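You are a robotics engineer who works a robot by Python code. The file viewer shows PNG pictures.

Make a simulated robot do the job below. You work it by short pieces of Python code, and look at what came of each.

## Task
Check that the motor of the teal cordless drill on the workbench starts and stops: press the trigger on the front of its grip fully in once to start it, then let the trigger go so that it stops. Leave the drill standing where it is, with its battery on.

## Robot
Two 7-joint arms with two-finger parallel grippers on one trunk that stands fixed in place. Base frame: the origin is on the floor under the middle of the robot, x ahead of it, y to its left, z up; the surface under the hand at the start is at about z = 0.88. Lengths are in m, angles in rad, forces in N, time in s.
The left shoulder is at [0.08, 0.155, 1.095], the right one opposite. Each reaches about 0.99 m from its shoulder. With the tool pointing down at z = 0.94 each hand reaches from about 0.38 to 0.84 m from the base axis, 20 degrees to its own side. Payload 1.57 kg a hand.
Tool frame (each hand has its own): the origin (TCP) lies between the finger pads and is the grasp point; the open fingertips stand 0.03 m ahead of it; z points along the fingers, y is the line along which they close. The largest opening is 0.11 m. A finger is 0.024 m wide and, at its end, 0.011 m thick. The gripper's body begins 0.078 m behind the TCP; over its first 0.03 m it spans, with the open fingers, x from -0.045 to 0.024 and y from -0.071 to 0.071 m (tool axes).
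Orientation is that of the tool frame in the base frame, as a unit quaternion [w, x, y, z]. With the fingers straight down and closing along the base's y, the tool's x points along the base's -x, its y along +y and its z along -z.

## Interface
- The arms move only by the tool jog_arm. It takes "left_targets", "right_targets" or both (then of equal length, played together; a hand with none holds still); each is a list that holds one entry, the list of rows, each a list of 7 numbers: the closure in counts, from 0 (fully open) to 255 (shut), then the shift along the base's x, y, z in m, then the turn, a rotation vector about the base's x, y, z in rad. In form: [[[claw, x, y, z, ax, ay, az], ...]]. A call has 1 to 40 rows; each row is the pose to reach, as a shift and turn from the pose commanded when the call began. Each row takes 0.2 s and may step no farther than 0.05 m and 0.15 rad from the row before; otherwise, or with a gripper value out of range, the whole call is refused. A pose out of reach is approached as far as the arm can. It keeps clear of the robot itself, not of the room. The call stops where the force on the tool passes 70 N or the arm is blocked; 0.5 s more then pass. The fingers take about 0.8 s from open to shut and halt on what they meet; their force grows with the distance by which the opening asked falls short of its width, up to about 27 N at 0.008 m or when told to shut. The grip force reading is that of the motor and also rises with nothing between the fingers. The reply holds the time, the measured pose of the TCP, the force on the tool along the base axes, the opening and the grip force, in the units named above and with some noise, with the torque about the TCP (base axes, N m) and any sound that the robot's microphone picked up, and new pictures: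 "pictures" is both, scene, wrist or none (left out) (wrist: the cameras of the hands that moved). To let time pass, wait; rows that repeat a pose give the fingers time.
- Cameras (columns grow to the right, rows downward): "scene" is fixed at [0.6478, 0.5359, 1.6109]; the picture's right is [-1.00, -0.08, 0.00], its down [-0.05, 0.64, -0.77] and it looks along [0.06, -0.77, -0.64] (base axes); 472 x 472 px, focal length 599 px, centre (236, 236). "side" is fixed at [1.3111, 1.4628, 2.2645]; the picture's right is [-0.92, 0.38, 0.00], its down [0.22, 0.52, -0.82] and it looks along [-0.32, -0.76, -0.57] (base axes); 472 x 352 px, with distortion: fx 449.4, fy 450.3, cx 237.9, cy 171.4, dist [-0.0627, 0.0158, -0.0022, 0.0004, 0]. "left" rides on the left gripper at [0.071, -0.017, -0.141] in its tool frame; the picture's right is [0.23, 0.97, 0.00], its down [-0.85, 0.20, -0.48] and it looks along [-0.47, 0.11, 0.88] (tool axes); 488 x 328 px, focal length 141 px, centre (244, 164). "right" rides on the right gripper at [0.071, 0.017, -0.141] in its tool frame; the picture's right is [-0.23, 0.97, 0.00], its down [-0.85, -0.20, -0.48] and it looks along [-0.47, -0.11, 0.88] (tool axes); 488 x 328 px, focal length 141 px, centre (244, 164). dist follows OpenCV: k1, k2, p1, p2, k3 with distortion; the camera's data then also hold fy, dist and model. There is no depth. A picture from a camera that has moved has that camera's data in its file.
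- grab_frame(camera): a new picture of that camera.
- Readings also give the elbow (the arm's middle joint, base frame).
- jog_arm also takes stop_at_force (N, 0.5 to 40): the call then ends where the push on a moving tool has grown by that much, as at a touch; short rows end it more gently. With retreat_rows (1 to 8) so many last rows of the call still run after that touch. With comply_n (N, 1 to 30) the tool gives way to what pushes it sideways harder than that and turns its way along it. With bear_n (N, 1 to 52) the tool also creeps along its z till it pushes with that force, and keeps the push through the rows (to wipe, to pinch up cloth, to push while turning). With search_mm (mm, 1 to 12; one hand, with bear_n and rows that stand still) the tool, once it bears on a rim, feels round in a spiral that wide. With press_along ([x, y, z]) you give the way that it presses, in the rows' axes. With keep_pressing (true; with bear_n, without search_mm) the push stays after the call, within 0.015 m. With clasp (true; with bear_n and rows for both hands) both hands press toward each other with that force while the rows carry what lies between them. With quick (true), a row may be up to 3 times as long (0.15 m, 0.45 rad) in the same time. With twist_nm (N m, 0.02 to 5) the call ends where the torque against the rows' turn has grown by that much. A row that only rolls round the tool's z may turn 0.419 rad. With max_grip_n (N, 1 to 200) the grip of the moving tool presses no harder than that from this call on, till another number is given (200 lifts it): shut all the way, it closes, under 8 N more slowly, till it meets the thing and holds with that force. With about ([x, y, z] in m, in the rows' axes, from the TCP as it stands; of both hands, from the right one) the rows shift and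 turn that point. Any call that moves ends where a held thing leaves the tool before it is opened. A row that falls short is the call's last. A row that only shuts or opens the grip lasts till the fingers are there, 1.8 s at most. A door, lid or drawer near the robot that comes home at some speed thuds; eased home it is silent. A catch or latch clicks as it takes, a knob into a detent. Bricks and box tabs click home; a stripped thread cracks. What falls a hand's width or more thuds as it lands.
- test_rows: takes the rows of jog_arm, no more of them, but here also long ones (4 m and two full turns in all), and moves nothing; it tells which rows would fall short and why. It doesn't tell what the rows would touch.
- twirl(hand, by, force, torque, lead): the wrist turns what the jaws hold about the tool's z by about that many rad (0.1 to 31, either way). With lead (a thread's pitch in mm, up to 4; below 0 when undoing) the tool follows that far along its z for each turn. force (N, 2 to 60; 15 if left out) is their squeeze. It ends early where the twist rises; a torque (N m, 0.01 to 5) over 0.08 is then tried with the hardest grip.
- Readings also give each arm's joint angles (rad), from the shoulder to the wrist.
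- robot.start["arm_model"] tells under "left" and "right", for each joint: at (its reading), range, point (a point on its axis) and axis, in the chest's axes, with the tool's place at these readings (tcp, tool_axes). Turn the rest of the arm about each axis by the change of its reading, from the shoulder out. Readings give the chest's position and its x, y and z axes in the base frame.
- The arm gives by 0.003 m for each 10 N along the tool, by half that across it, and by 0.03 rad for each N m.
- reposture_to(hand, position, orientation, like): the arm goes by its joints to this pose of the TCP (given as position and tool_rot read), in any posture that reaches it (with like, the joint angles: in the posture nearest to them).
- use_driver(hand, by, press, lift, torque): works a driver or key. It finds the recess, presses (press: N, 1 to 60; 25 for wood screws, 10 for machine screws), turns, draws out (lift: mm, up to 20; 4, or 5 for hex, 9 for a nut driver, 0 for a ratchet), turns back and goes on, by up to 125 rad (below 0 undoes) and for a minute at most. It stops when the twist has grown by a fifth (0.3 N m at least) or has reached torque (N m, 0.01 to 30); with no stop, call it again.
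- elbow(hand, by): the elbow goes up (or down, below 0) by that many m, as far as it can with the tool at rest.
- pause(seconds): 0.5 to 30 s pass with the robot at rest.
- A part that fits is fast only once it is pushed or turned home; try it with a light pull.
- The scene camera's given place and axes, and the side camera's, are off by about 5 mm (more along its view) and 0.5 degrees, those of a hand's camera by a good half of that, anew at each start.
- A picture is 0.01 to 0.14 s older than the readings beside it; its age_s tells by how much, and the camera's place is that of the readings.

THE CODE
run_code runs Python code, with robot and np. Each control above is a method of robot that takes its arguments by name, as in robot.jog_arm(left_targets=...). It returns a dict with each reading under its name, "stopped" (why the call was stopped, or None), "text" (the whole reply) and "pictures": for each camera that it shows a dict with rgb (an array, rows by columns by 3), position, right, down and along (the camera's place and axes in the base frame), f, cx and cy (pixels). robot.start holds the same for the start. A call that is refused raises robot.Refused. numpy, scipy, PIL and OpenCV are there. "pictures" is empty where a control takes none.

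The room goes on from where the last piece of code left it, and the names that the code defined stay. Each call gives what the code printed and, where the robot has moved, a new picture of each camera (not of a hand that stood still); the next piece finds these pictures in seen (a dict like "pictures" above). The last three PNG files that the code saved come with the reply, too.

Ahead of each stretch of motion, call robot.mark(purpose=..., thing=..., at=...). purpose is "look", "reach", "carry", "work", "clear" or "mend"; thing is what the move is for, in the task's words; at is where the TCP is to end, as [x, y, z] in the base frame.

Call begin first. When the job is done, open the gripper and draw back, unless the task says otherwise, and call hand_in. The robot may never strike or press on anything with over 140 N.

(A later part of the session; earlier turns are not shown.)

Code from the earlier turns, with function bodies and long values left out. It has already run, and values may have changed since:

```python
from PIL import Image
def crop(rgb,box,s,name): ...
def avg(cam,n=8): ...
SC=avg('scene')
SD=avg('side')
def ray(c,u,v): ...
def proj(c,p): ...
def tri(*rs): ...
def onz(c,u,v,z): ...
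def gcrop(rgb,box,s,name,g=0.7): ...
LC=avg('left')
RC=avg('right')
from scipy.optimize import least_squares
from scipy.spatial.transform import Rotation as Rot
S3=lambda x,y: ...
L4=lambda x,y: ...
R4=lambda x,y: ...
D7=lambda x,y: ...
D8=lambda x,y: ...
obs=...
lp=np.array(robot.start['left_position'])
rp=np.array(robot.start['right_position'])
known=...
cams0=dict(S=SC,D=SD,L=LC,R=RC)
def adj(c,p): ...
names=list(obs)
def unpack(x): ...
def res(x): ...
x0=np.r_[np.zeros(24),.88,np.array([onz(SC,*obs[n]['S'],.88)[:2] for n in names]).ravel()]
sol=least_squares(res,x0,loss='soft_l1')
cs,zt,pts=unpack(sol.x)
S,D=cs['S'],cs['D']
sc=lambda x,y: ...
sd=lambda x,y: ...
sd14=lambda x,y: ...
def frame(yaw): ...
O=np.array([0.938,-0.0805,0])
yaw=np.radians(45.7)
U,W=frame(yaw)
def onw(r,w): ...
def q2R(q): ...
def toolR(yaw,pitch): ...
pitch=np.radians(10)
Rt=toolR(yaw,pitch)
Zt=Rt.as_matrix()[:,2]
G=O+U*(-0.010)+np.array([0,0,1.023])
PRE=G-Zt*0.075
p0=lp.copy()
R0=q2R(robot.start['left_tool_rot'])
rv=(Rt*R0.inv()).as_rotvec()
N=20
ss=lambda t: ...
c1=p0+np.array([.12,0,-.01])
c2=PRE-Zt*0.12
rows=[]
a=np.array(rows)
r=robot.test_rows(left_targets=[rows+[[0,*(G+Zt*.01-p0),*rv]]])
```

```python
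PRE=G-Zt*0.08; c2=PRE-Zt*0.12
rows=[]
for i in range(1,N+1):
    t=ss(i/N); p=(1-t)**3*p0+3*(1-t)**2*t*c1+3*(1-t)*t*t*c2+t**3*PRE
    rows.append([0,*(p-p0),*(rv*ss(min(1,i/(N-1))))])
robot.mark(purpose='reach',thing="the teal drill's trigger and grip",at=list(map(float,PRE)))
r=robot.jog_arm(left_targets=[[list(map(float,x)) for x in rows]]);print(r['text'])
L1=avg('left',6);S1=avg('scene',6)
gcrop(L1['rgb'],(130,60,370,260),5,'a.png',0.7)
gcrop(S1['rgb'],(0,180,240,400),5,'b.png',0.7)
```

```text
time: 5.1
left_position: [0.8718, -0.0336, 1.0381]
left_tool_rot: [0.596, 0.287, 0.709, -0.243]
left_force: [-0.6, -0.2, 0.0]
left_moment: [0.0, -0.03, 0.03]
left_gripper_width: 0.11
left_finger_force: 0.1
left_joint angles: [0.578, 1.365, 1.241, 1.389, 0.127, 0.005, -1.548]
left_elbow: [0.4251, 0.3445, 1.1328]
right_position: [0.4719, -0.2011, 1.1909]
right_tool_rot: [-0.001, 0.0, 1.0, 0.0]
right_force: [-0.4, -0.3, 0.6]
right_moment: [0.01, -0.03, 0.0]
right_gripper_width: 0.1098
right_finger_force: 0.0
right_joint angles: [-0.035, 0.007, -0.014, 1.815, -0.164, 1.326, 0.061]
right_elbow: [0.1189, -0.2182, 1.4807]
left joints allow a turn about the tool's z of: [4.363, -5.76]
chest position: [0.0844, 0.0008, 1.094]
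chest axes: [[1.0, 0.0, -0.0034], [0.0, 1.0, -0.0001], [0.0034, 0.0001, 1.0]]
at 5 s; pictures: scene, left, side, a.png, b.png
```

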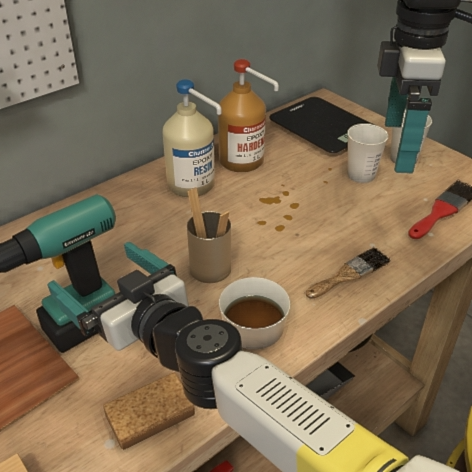

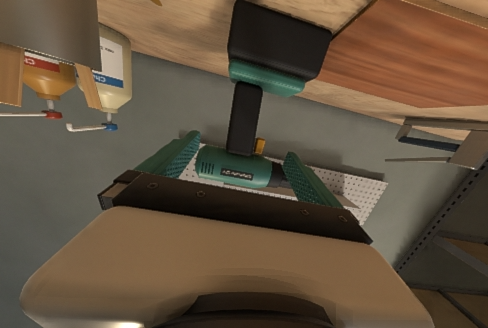

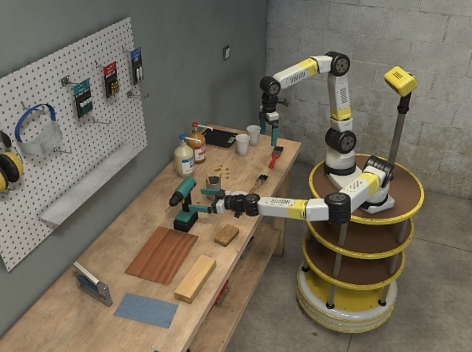

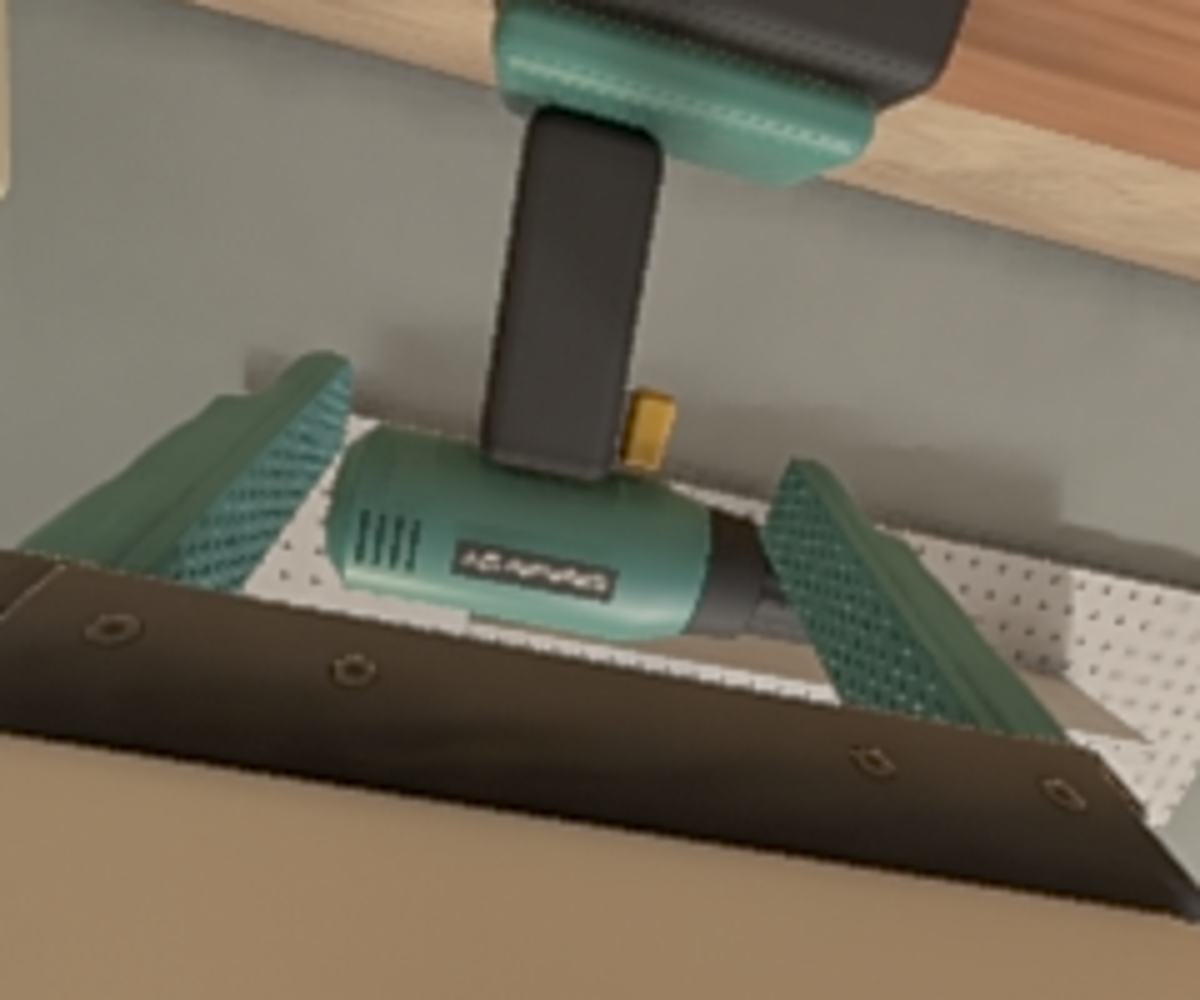

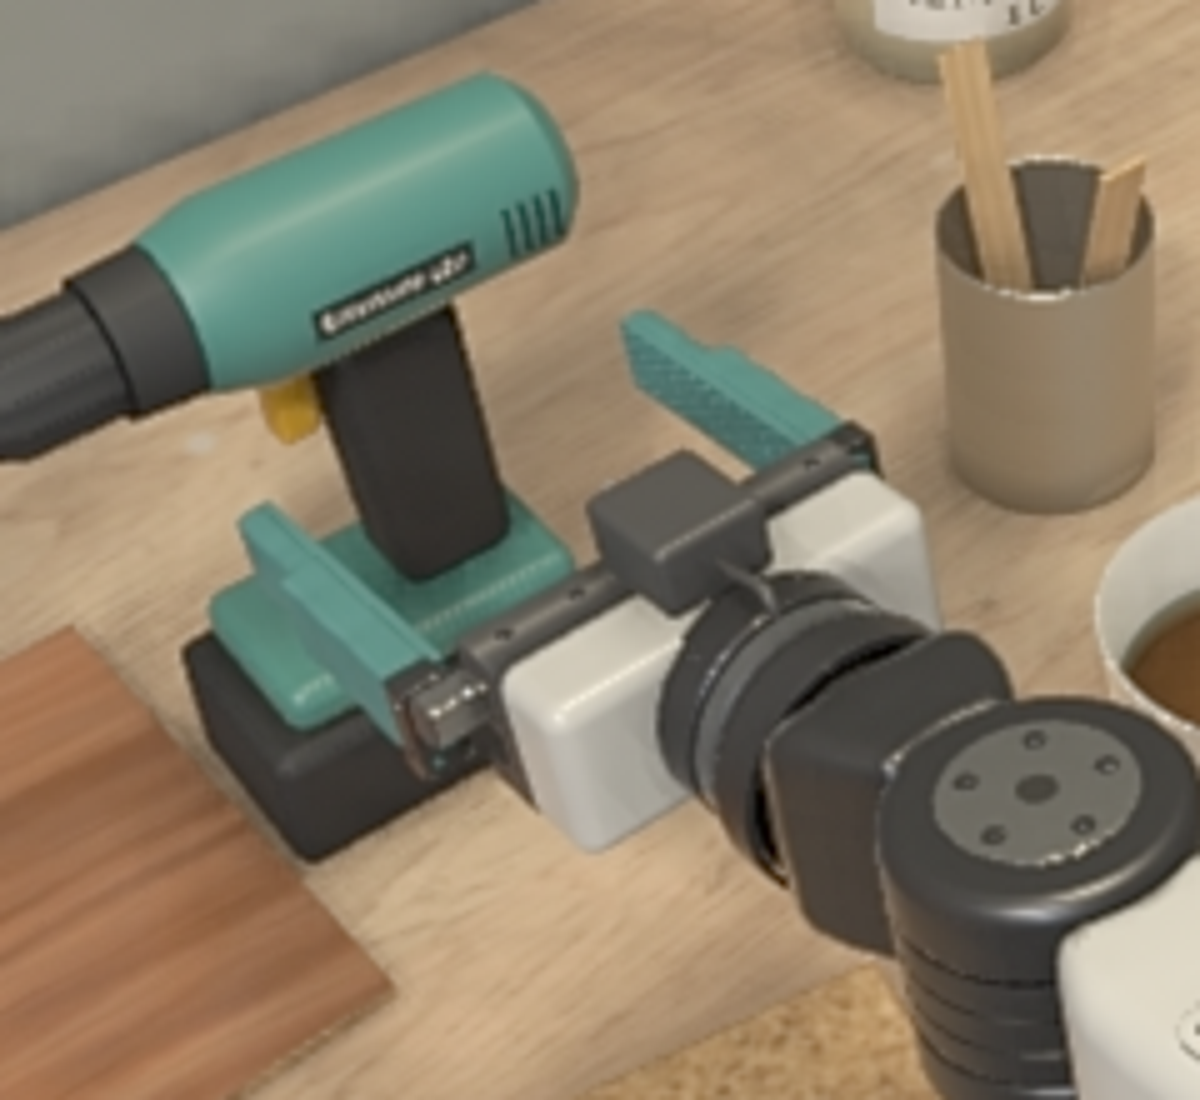

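```python
def handcam(c,rd):
    Rn=q2R(rd['left_tool_rot']); dR=Rn*R0.inv(); p=sol.x[12:18]
    return adj(c,np.r_[dR.apply(p[:3]),dR.apply(p[3:])])
r1=r; Lc=handcam(L1,r1)
l5=lambda x,y,c=None:ray(c or Lc,130+x/5,60+y/5)
dr=lambda p:np.array([(p-O)@U,(p-O)@W,p[2]])
Rn=q2R(r1['left_tool_rot']);pn=np.array(r1['left_position'])
print('tcp',dr(pn),'cam',dr(Lc['position']),'rot err',(Rn*Rt.inv()).as_rotvec())
for t in [(-.012,.055,.03),(-.012,.066,.03),(.012,.055,.03),(-.012,-.055,.03),(.012,-.055,.03),(-.012,-.066,.03)]:
    p=pn+Rn.apply(t);print(t,(proj(S,p)-[0,180])*5,(proj(Lc,p)-[130,60])*5,(proj(L1,p)-[130,60])*5)
for nm,a,b in [('label front top',(378,376),(612,600)),('label front bot',(388,410),(617,569)),('label rear top',(566,290),(451,573)),('label rear bot',(572,322),(456,540)),('trig bot front near',(345,532),(674,402)),('trig bot rear near',(383,515),(636,397)),('teal ridge front',(358,838),(852,150))]:
    p,e=tri(sc(*a),l5(*b));print(nm,dr(p),e)
for nm,xy,w in [('trig bot front',(675,400),.007),('trig top front',(660,470),.007),('trig top rear',(622,463),.007),('trig bot rear',(634,397),.007),('grip back top',(482,440),.012),('grip back mid',(500,300),.012),('grip back low',(524,150),.012),('grip front top',(617,450),.012),('grip front mid',(640,320),.012),('grip front low',(664,170),.012),('grip top',(545,470),.015),('housing bottom sil',(430,432),-.010),('housing top sil',(480,615),.018)]:
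    print(nm,onw(l5(*xy),w))
gcrop(L1['rgb'],(215,120,285,170),16,'a.png',0.6)
```

```text
tcp [-0.0127  0.0801  1.0381] cam [-0.0276  0.2251  0.9923] rot err [-0.0037 -0.0003  0.0018]
(-0.012, 0.055, 0.03) [265.4523 491.0277] [749.9689 538.4815] [751.8604 537.4804]
(-0.012, 0.066, 0.03) [228.2068 509.9508] [788.1668 546.3392] [789.4301 545.2358]
(0.012, 0.055, 0.03) [289.7841 560.9057] [782.4606 459.0262] [783.7683 459.4628]
(-0.012, -0.055, 0.03) [611.6997 315.112 ] [339.3729 454.0181] [349.5206 454.4258]
(0.012, -0.055, 0.03) [629.3909 383.1808] [346.8634 363.1623] [357.3618 365.6299]
(-0.012, -0.066, 0.03) [643.9036 298.7504] [295.2161 444.9347] [306.4148 445.5275]
label front top [0.0125 0.0314 1.0783] [0.0015, 0.0015]
label front bot [0.0118 0.0314 1.068 ] [0.0012, 0.0012]
label rear top [-0.0359  0.0325  1.0788] [0.0009, 0.0009]
label rear bot [-0.0363  0.0318  1.0685] [0.0008, 0.0008]
trig bot front near [0.0204 0.0083 1.0189] [0.001, 0.001]
trig bot rear near [0.0095 0.0086 1.0194] [0.0003, 0.0003]
teal ridge front [0.0431 0.0289 0.9449] [0.0005, 0.0005]
trig bot front [0.0216 0.007  1.0179]
trig top front [0.023  0.007  1.0407]
trig top rear [0.0105 0.007  1.041 ]
trig bot rear [0.0089 0.007  1.0198]
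grip back top [-0.0343  0.012   1.0421]
grip back mid [-0.0369  0.012   1.0007]
grip back low [-0.0381  0.012   0.9612]
grip front top [0.007  0.012  1.0362]
grip front mid [0.0041 0.012  0.997 ]
grip front low [0.0003 0.012  0.9572]
grip top [-0.0136  0.015   1.0465]
housing bottom sil [-0.0524 -0.01    1.0483]
housing top sil [-0.024   0.018   1.0976]
at 5 s; pictures: a.png
```

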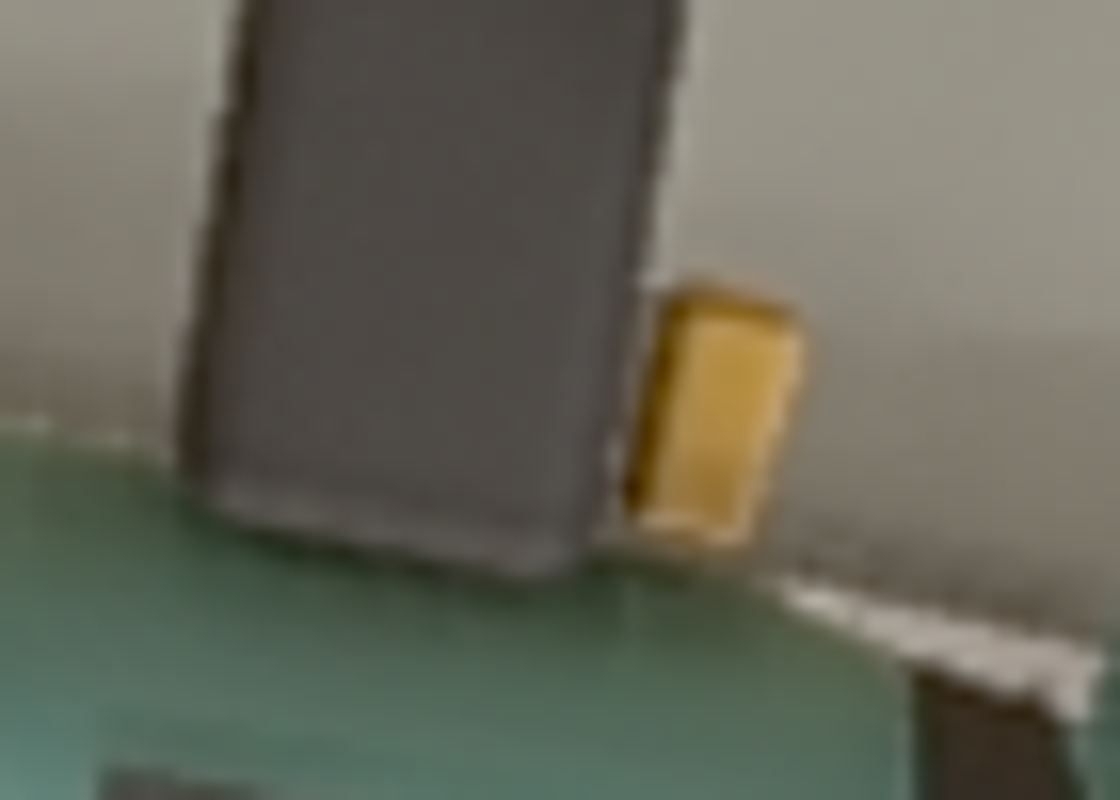

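```python
G=O+U*(-0.008)+np.array([0,0,1.025])
d=G-pn; dz=Zt*(d@Zt); dl=d-dz
rows=[];n=8
for i in range(1,n+1):
    t=ss(i/n); rows.append([round(90*min(1,i/5)),*(dz*t+dl*ss(min(1,i/4))),0,0,0])
robot.mark(purpose='reach',thing="the teal drill's trigger and grip",at=list(map(float,G)))
r=robot.jog_arm(left_targets=[[list(map(float,x)) for x in rows]],stop_at_force=None) if False else robot.jog_arm(left_targets=[[list(map(float,x)) for x in rows]])
print(r['text']);r2=r;print(dr(np.array(r['left_position'])))
L2=avg('left',6);S2=avg('scene',6)
gcrop(L2['rgb'],(160,70,340,220),6,'a.png',0.6)
gcrop(S2['rgb'],(0,180,170,370),6,'b.png',0.7)
```

```text
time: 7.1
left_position: [0.9342, -0.0865, 1.0252]
left_tool_rot: [0.594, 0.288, 0.71, -0.245]
left_force: [-0.1, -0.8, -0.2]
left_moment: [0.0, -0.01, 0.0]
left_gripper_width: 0.0712
left_finger_force: 0.0
left_joint angles: [0.342, 1.431, 1.176, 1.025, 0.124, 0.136, -1.513]
left_elbow: [0.4582, 0.2584, 1.1198]
right_position: [0.4719, -0.2015, 1.1909]
right_tool_rot: [-0.001, 0.0, 1.0, 0.0]
right_force: [0.5, -0.8, -0.7]
right_moment: [0.01, 0.0, 0.0]
right_gripper_width: 0.1098
right_finger_force: 0.1
right_joint angles: [-0.035, 0.005, -0.014, 1.815, -0.164, 1.326, 0.061]
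right_elbow: [0.1189, -0.2182, 1.4807]
left joints allow a turn about the tool's z of: [2.443, -5.236]
chest position: [0.0846, 0.0005, 1.094]
chest axes: [[1.0, 0.0, -0.0036], [0.0, 1.0, 0.0001], [0.0036, -0.0001, 1.0]]
[-0.0069 -0.0015  1.0252]
at 7 s; pictures: scene, left, side, a.png, b.png
```

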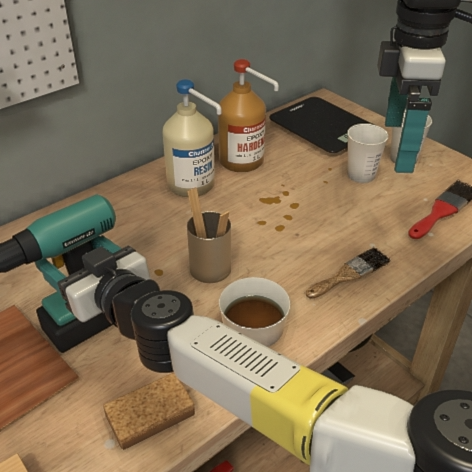

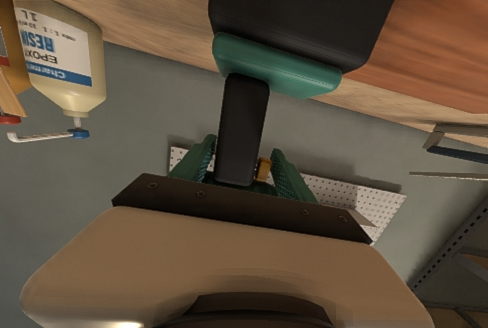

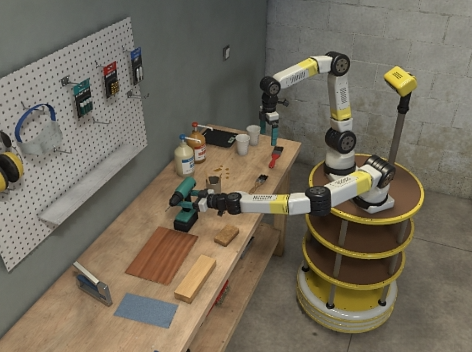

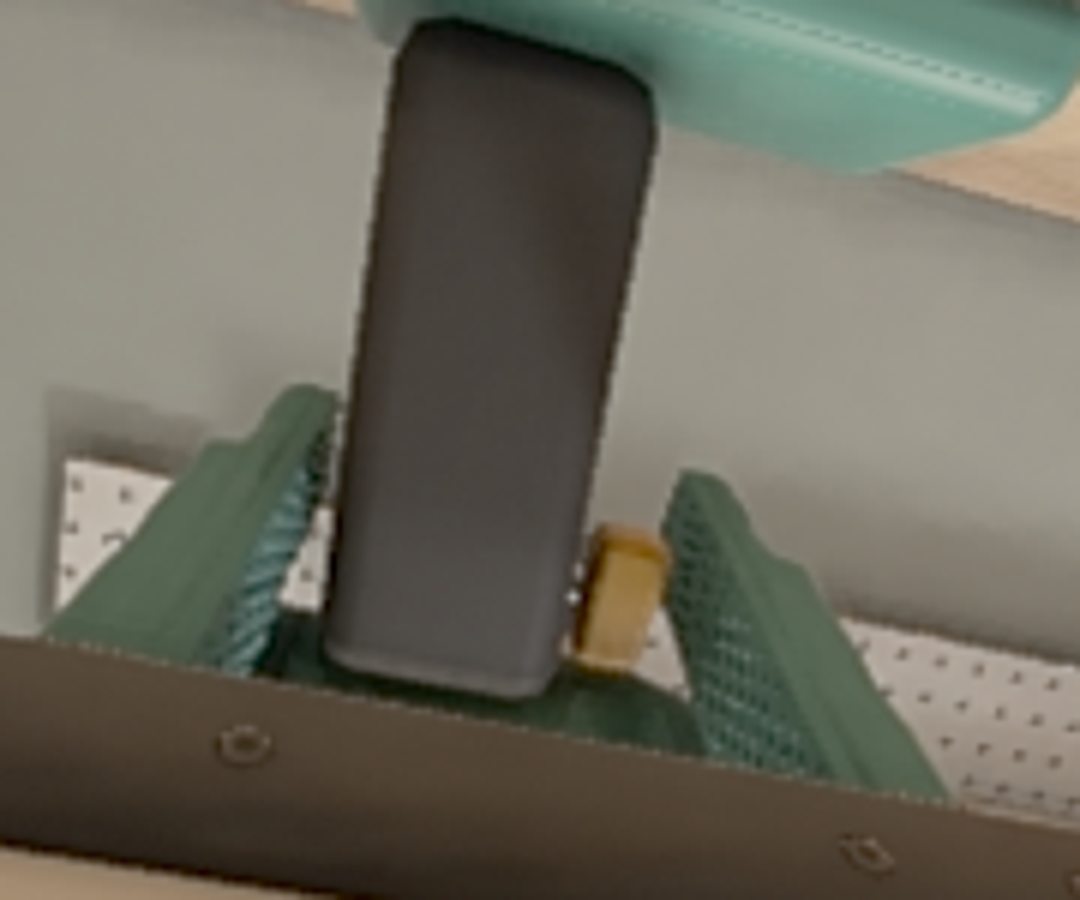

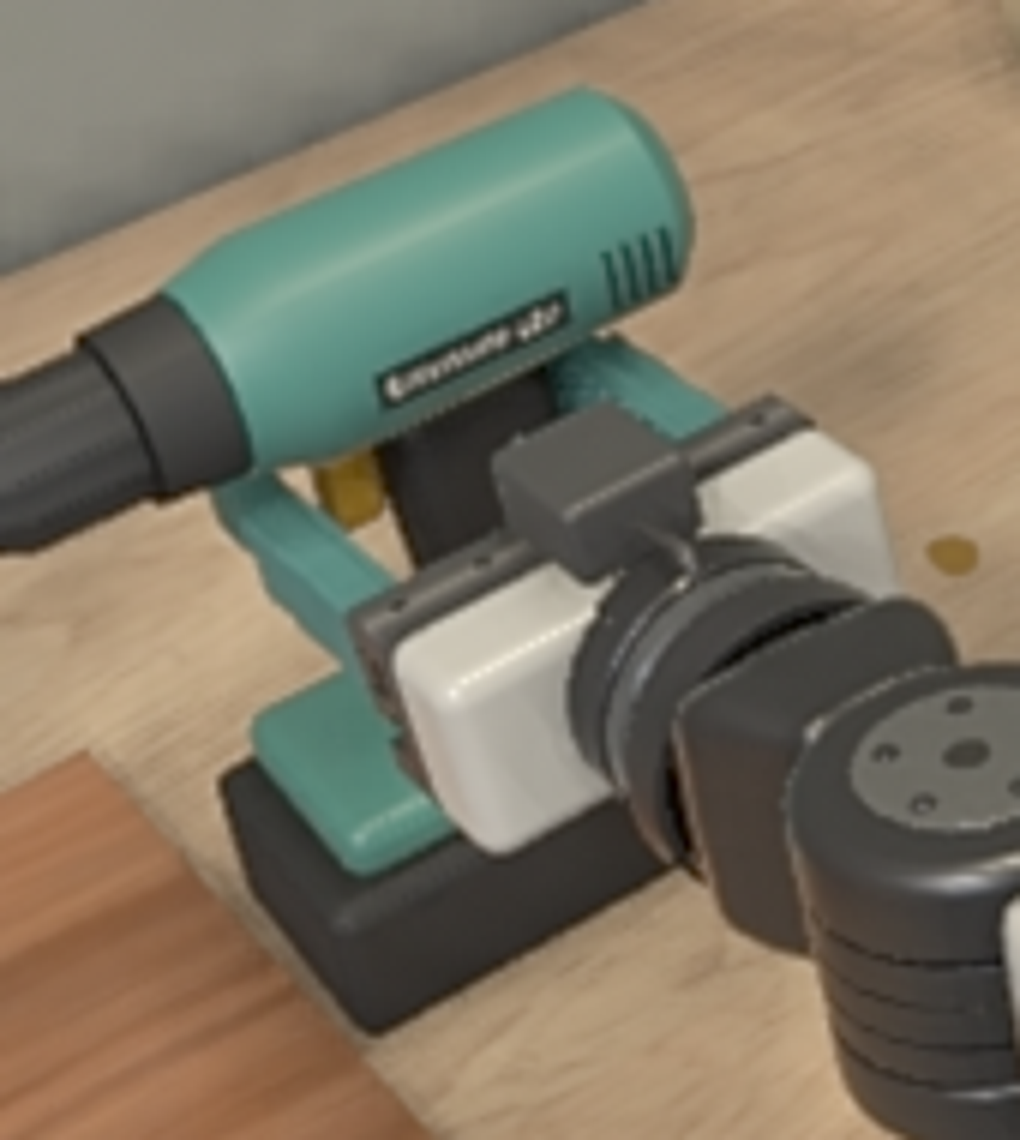

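```python
Lc2=handcam(L2,r2);Rn=q2R(r2['left_tool_rot']);pn=np.array(r2['left_position'])
l6=lambda x,y:ray(Lc2,160+x/6,70+y/6)
tl=lambda p:Rn.inv().apply(p-pn)
def ontool(r,ax,val):
    o,d=r;o=tl(o);d=Rn.inv().apply(d);return o+d*(val-o[ax])/d[ax]
print('tips',ontool(l6(336,395),2,.029),ontool(l6(683,472),2,.029))
for nm,xy,w in [('trig bot front',(668,552),.008),('trig top front',(636,668),.008),('trig top rear',(578,655),.008),('grip back',(335,545),.012),('grip back top',(323,640),.012),('grip back low',(385,130),.012),('grip front',(580,560),.012)]:
    q=onw(l6(*xy),w);print(nm,q,tl(O+U*q[0]+W*q[1]+[0,0,q[2]]))
```

```text
tips [ 0.0113 -0.0369  0.029 ] [0.0114 0.0366 0.029 ]
trig bot front [0.0202 0.008  1.017 ] [ 0.0096  0.0272 -0.008 ]
trig top front [0.0209 0.008  1.0394] [-0.0125  0.0278 -0.0119]
trig top rear [0.01   0.008  1.0392] [-0.0122  0.0168 -0.0118]
grip back [-0.0353  0.012   1.0268] [ 0.0009 -0.0284 -0.0135]
grip back top [-0.0344  0.012   1.044 ] [-0.016  -0.0276 -0.0165]
grip back low [-0.0388  0.012   0.9646] [ 0.0622 -0.0315 -0.0026]
grip front [0.0048 0.012  1.0205] [ 0.0069  0.0118 -0.0125]
at 7 s; pictures: none, as the robot has not moved
```

```python
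robot.mark(purpose='work',thing="the teal drill's trigger: press it fully in",at=list(map(float,pn-U*0.004)))
rows=[[c,*(-U*s),0,0,0] for c,s in [(108,.0002),(121,.0005),(130,.001),(139,.002),(148,.0033),(162,.004),(180,.004),(180,.004),(180,.004)]]
r=robot.jog_arm(left_targets=[[list(map(float,x)) for x in rows]],pictures='both')
print(r['text']);r3=r;print(dr(np.array(r['left_position'])))
gcrop(r['pictures']['left']['rgb'],(160,70,340,220),6,'a.png',0.6)
gcrop(r['pictures']['scene']['rgb'],(0,180,170,370),6,'b.png',0.7)
```

```text
time: 9.7
left_position: [0.9326, -0.0865, 1.0241]
left_tool_rot: [0.595, 0.289, 0.709, -0.244]
left_force: [2.6, 1.2, 2.2]
left_mean force: [3.3, 0.28, 3.02]
left_moment: [0.01, 0.04, -0.01]
left_gripper_width: 0.0521
left_finger_force: 26.7
left_joint angles: [0.344, 1.433, 1.18, 1.033, 0.12, 0.129, -1.517]
left_elbow: [0.4602, 0.257, 1.118]
right_position: [0.4719, -0.2014, 1.1909]
right_tool_rot: [-0.001, 0.0, 1.0, 0.0]
right_force: [-0.2, 0.4, -0.4]
right_mean force: [0.17, 0.24, 0.01]
right_moment: [0.03, -0.01, -0.01]
right_gripper_width: 0.1098
right_finger_force: 0.0
right_joint angles: [-0.035, 0.005, -0.016, 1.815, -0.164, 1.326, 0.061]
right_elbow: [0.1189, -0.2182, 1.4807]
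left joints allow a turn about the tool's z of: [2.443, -5.411]
chest position: [0.0847, 0.0007, 1.094]
chest axes: [[1.0, 0.0001, -0.0036], [-0.0001, 1.0, 0.0001], [0.0036, -0.0001, 1.0]]
heard: click
[-0.0081 -0.0003  1.0241]
at 10 s; pictures: scene, left, side, a.png, b.png
```

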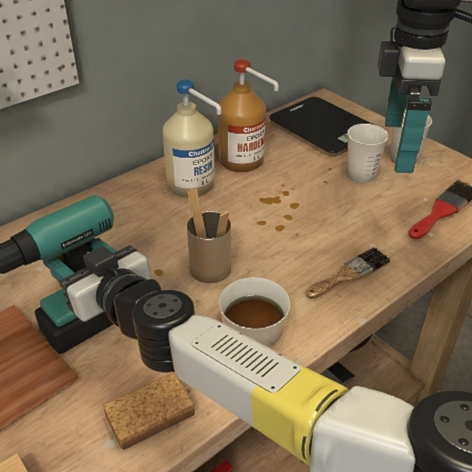

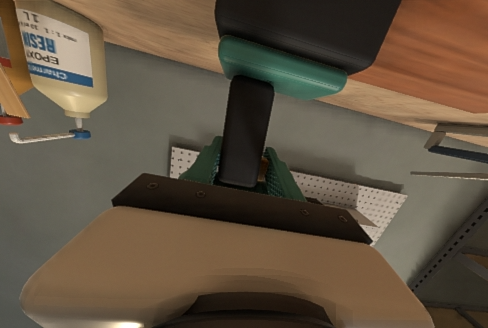

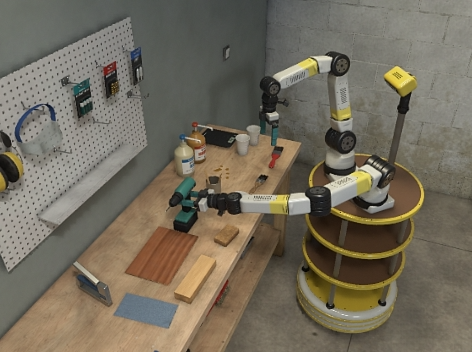

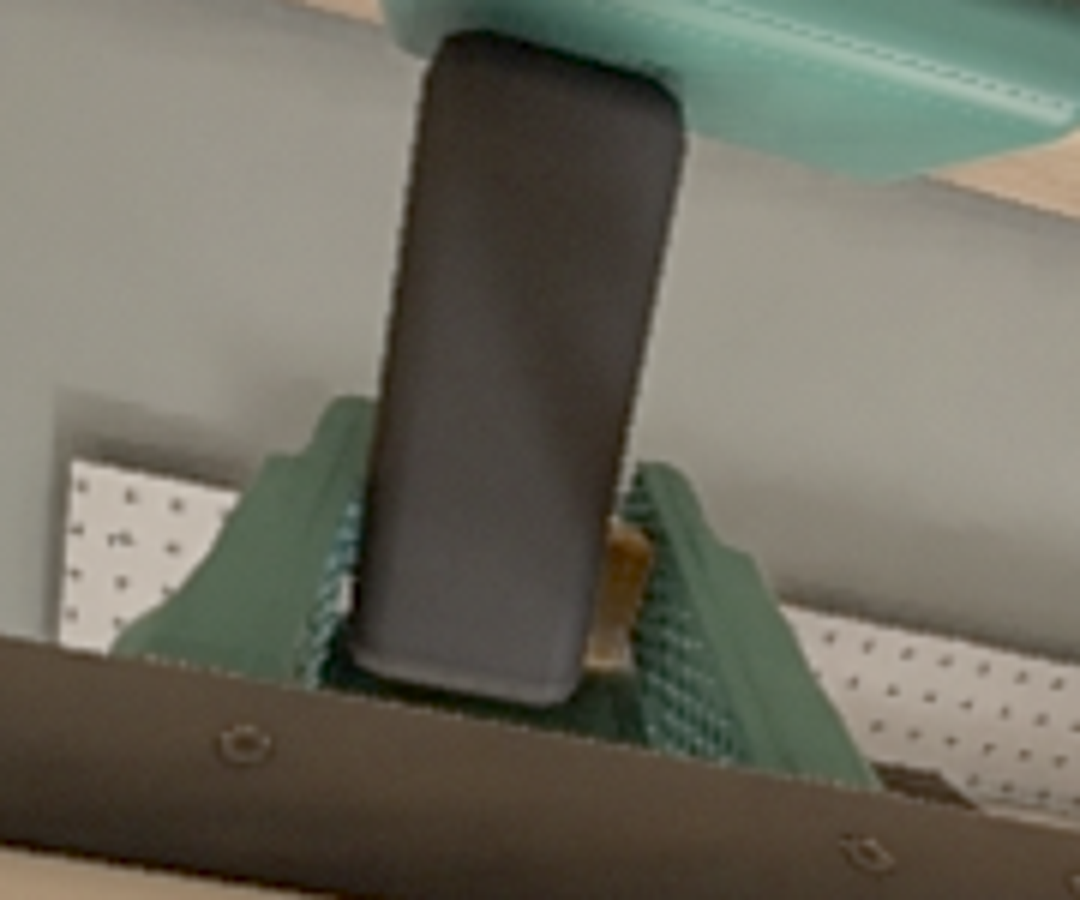

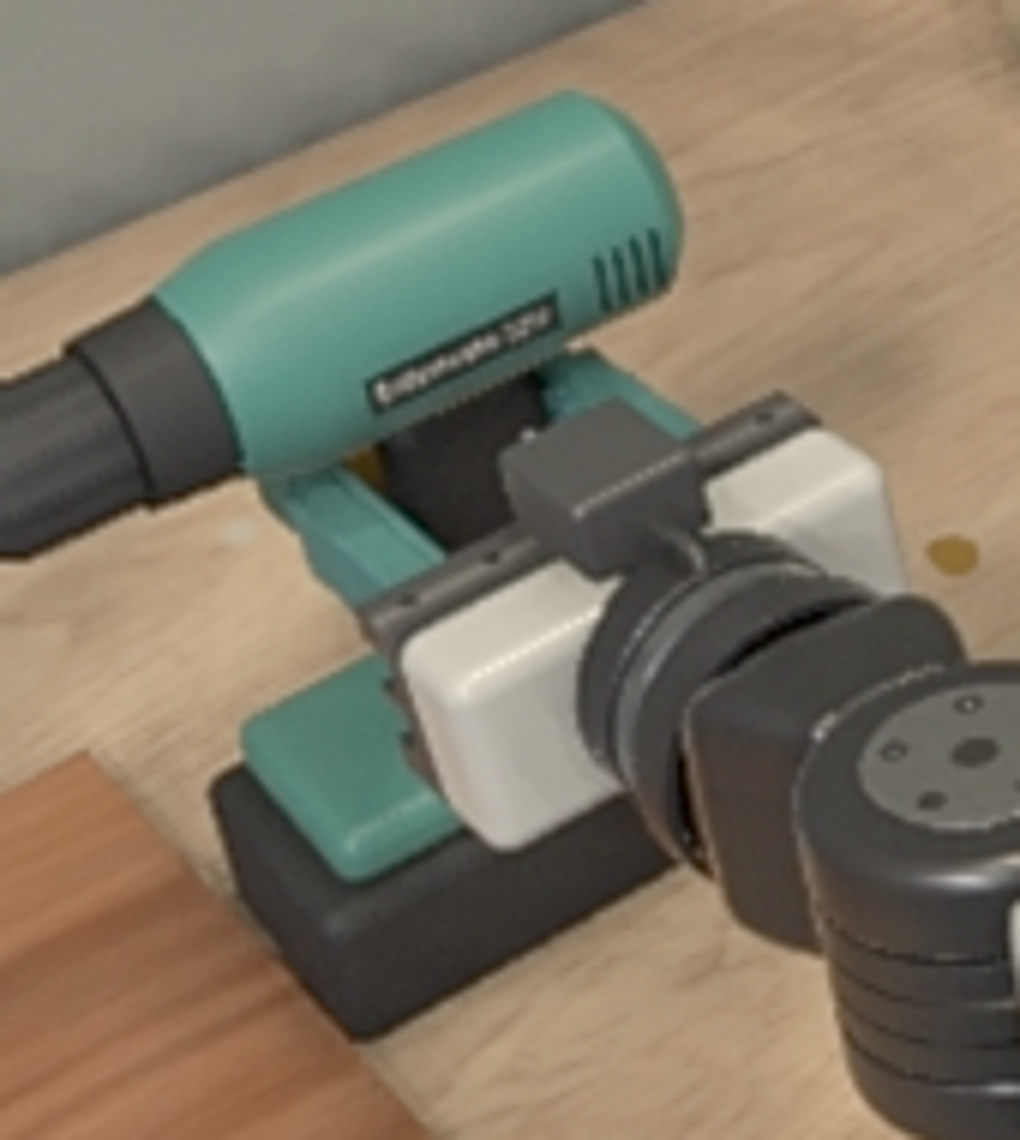

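```python
fs=[robot.grab_frame(camera='scene') for _ in range(4)]
print(fs[0].keys(), fs[0].get('text'))
fs=[f['pictures']['scene'] if 'pictures' in f else f for f in fs]
L3=avg('left',6)
def g(rgb,box,s,gm=.55):
    a=((np.clip(np.asarray(rgb,float),0,255)/255)**gm*255).astype(np.uint8)
    im=Image.fromarray(a).crop(box);return np.array(im.resize((im.width*s,im.height*s),Image.BICUBIC))
Image.fromarray(np.hstack([g(L2['rgb'],(240,140,290,195),12),g(L3['rgb'],(240,140,290,195),12)])).save('a.png')
Image.fromarray(np.vstack([np.hstack([g(x['rgb'],(0,220,50,280),8) for x in row]) for row in ([S2,r3['pictures']['scene'],fs[0]],fs[1:])])).save('b.png')
```

```text
dict_keys(['stopped', 'text', 'taken', 'pictures']) taken
at 12 s; pictures: a.png, b.png
```

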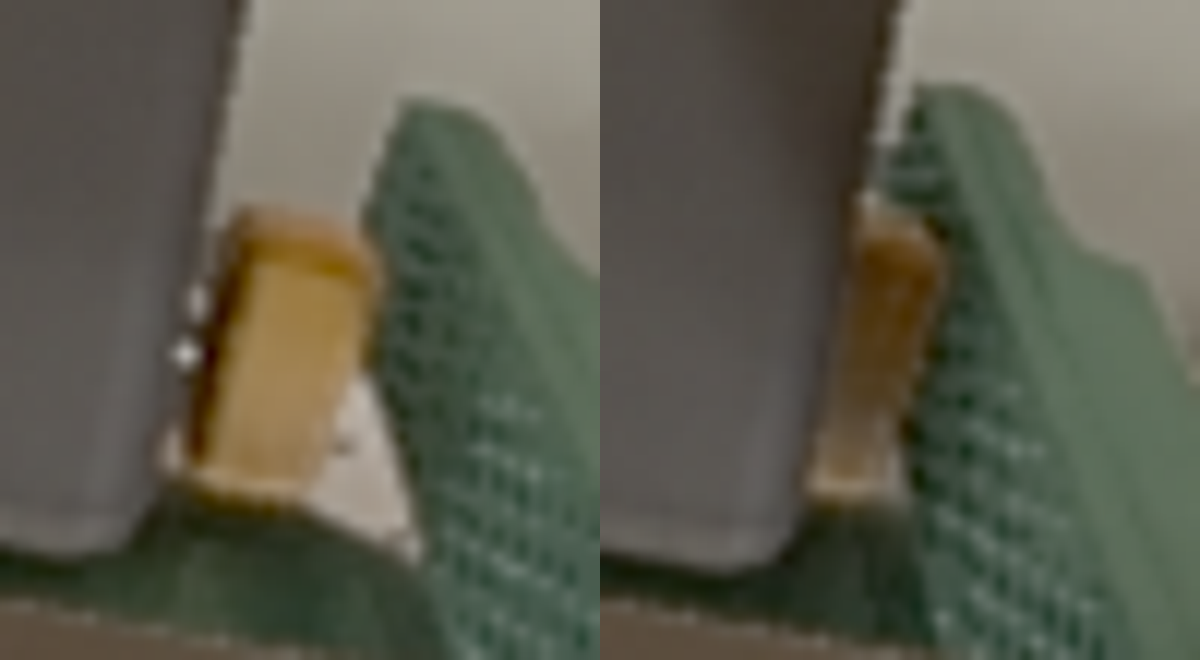

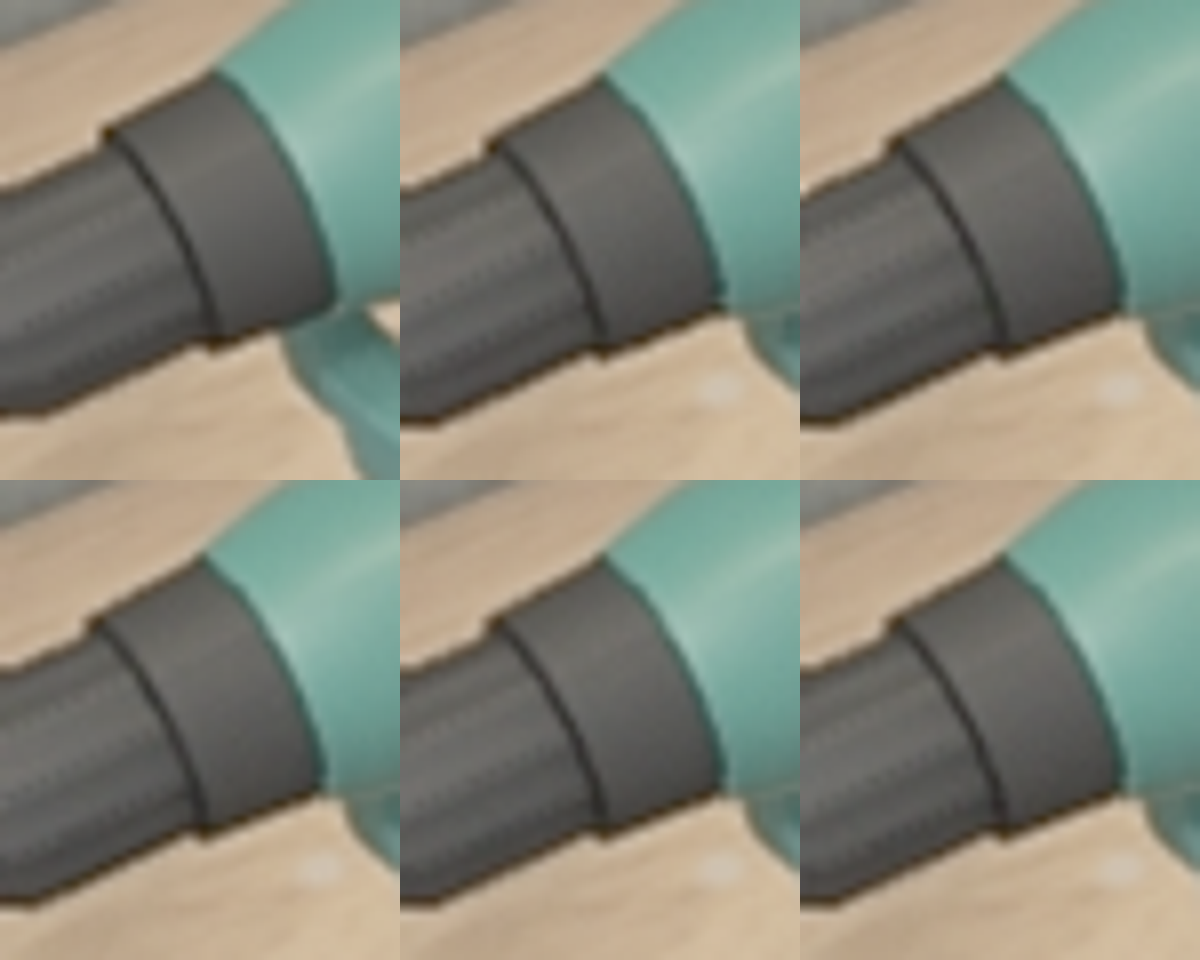

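```python
import time
def spin(n=4):
    out=[]
    for i in range(n):
        out.append(robot.grab_frame(camera='scene')['pictures']['scene']['rgb'].astype(float).mean(2)); time.sleep(.13)
    a=np.array(out); a/=a[:,200:300,20:110].mean((1,2))[:,None,None]/80
    sdv=a.std(0)
    print('chuck',sdv[245:268,0:16].mean(),'collar',sdv[236:256,26:34].mean(),'battery',sdv[320:335,70:95].mean())
    return sdv
sv=spin()
Image.fromarray(np.clip(sv[200:300,0:120]*50,0,255).astype(np.uint8)).resize((720,600),Image.NEAREST).save('a.png')
```

```text
chuck 0.6617060376041374 collar 0.5473726528347559 battery 0.5024646002508766
at 14 s; pictures: a.png
```

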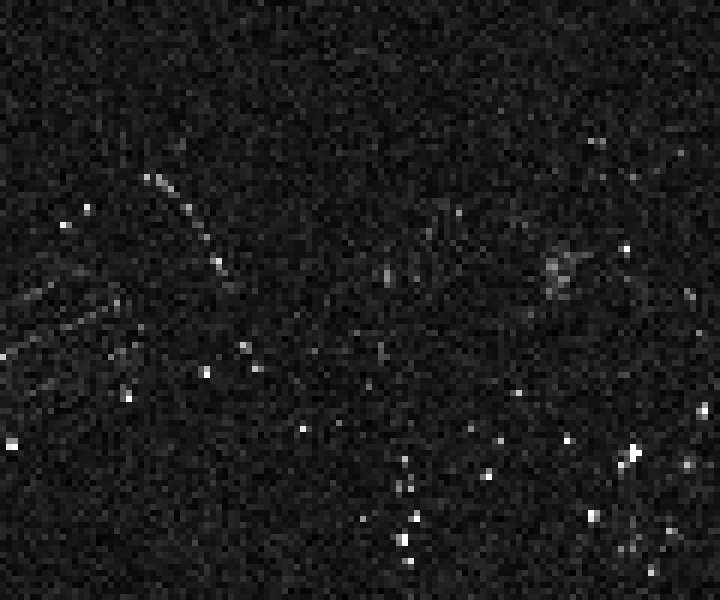

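```python
r=robot.pause(seconds=0.5);print(r['text']);r4=r
D3=avg('side',6);L3=avg('left',4)
Image.fromarray(np.hstack([g(SD['rgb'],(160,170,210,238),12,.7),g(D3['rgb'],(160,170,210,238),12,.7)])).save('a.png')
Image.fromarray(np.vstack([g(L2['rgb'],(180,0,420,200),3,.7),g(L3['rgb'],(180,0,420,200),3,.7)])).save('b.png')
```

```text
time: 16.9
left_position: [0.9322, -0.0866, 1.0241]
left_tool_rot: [0.595, 0.288, 0.709, -0.244]
left_force: [2.4, 0.5, 1.5]
left_mean force: [2.13, 0.52, 2.86]
left_moment: [-0.1, -0.05, 0.18]
left_gripper_width: 0.0521
left_finger_force: 26.5
left_joint angles: [0.346, 1.433, 1.182, 1.037, 0.12, 0.124, -1.517]
left_elbow: [0.4602, 0.257, 1.118]
right_position: [0.4719, -0.2014, 1.1909]
right_tool_rot: [-0.001, 0.0, 1.0, 0.0]
right_force: [-0.8, 0.5, -0.1]
right_mean force: [-0.07, 0.3, -0.29]
right_moment: [0.02, -0.04, -0.01]
right_gripper_width: 0.1098
right_finger_force: 0.1
right_joint angles: [-0.035, 0.005, -0.014, 1.815, -0.164, 1.326, 0.061]
right_elbow: [0.1189, -0.2182, 1.4807]
chest position: [0.0846, 0.0006, 1.094]
chest axes: [[1.0, 0.0, -0.0035], [0.0, 1.0, 0.0], [0.0035, 0.0, 1.0]]
at 17 s; pictures: scene, side, a.png, b.png
```

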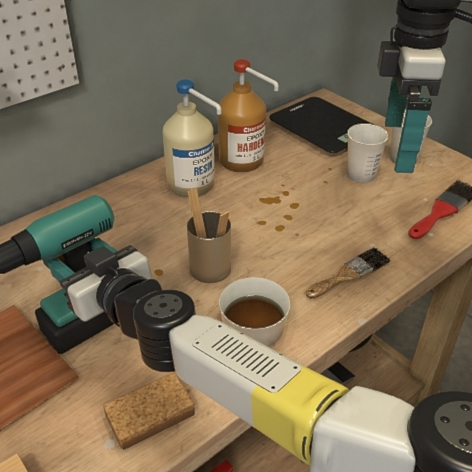

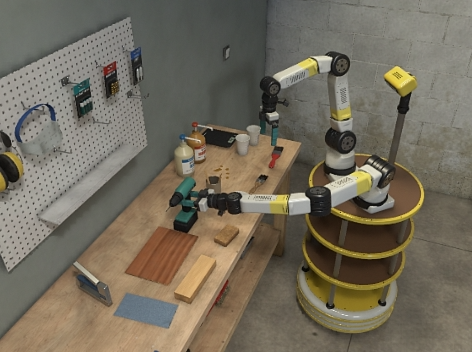

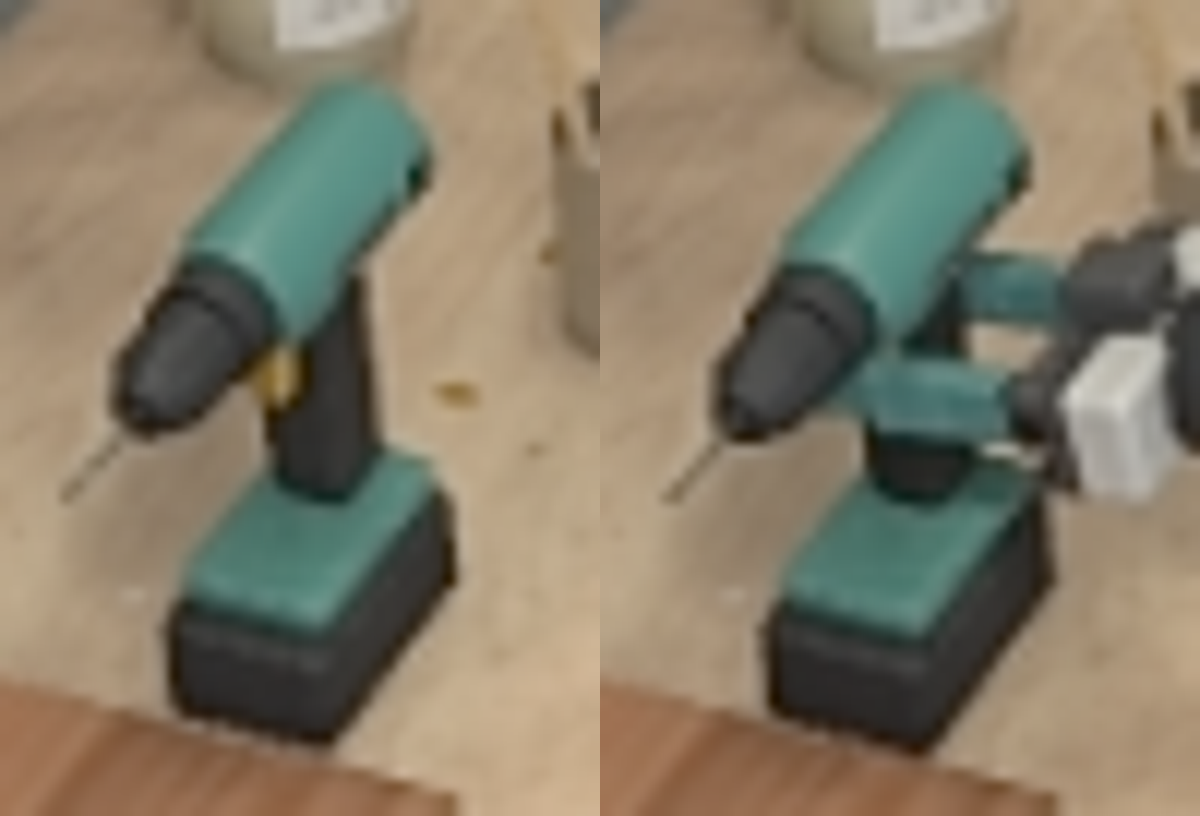

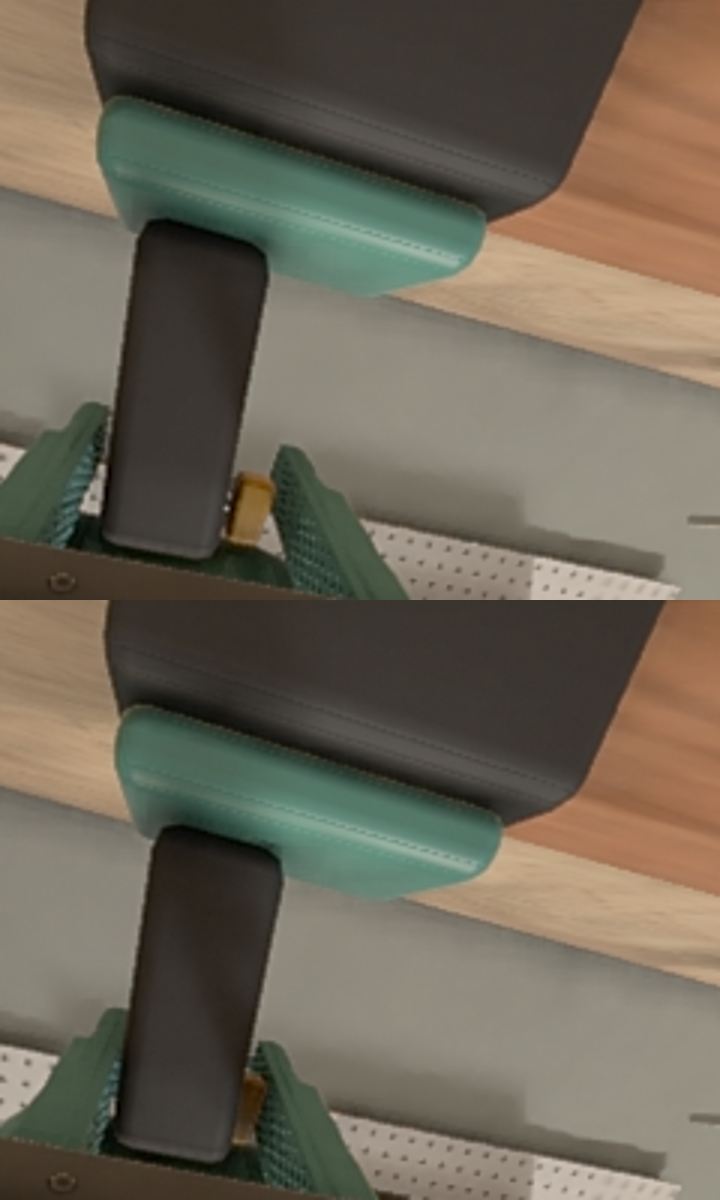

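```python
pn=np.array(r4['left_position'])
robot.mark(purpose='clear',thing="the teal drill's trigger: let it go",at=list(map(float,pn+U*0.003)))
rows=[[c,*(U*s+np.array([0,0,min(s/3,.001)])),0,0,0] for c,s in [(140,.0005),(128,.0015),(114,.003),(85,.003),(50,.003)]]
r=robot.jog_arm(left_targets=[[list(map(float,x)) for x in rows]],pictures='both')
print(r['text']);r5=r;print(dr(np.array(r['left_position'])))
L5=avg('left',4);S5=avg('scene',4)
gcrop(L5['rgb'],(160,70,340,220),6,'a.png',0.6)
gcrop(S5['rgb'],(0,180,170,370),6,'b.png',0.7)
```

```text
time: 19.3
left_position: [0.9322, -0.0841, 1.0261]
left_tool_rot: [0.595, 0.288, 0.71, -0.245]
left_force: [0.6, -0.1, -0.3]
left_mean force: [0.19, -0.17, -0.25]
left_moment: [0.0, 0.04, 0.01]
left_gripper_width: 0.089
left_finger_force: 0.0
left_joint angles: [0.346, 1.429, 1.176, 1.03, 0.122, 0.133, -1.511]
left_elbow: [0.4589, 0.2595, 1.1178]
right_position: [0.4719, -0.2014, 1.1909]
right_tool_rot: [-0.001, 0.0, 1.0, 0.0]
right_force: [-0.1, 0.3, -0.3]
right_mean force: [-0.14, 0.27, -0.11]
right_moment: [-0.02, 0.01, 0.0]
right_gripper_width: 0.1098
right_finger_force: 0.1
right_joint angles: [-0.035, 0.005, -0.014, 1.815, -0.164, 1.326, 0.061]
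right_elbow: [0.1189, -0.2182, 1.4807]
left joints allow a turn about the tool's z of: [2.443, -5.236]
chest position: [0.0846, 0.0006, 1.094]
chest axes: [[1.0, 0.0, -0.0036], [0.0, 1.0, 0.0001], [0.0036, -0.0001, 1.0]]
[-0.0066  0.0016  1.0261]
at 19 s; pictures: scene, left, side, a.png, b.png
```

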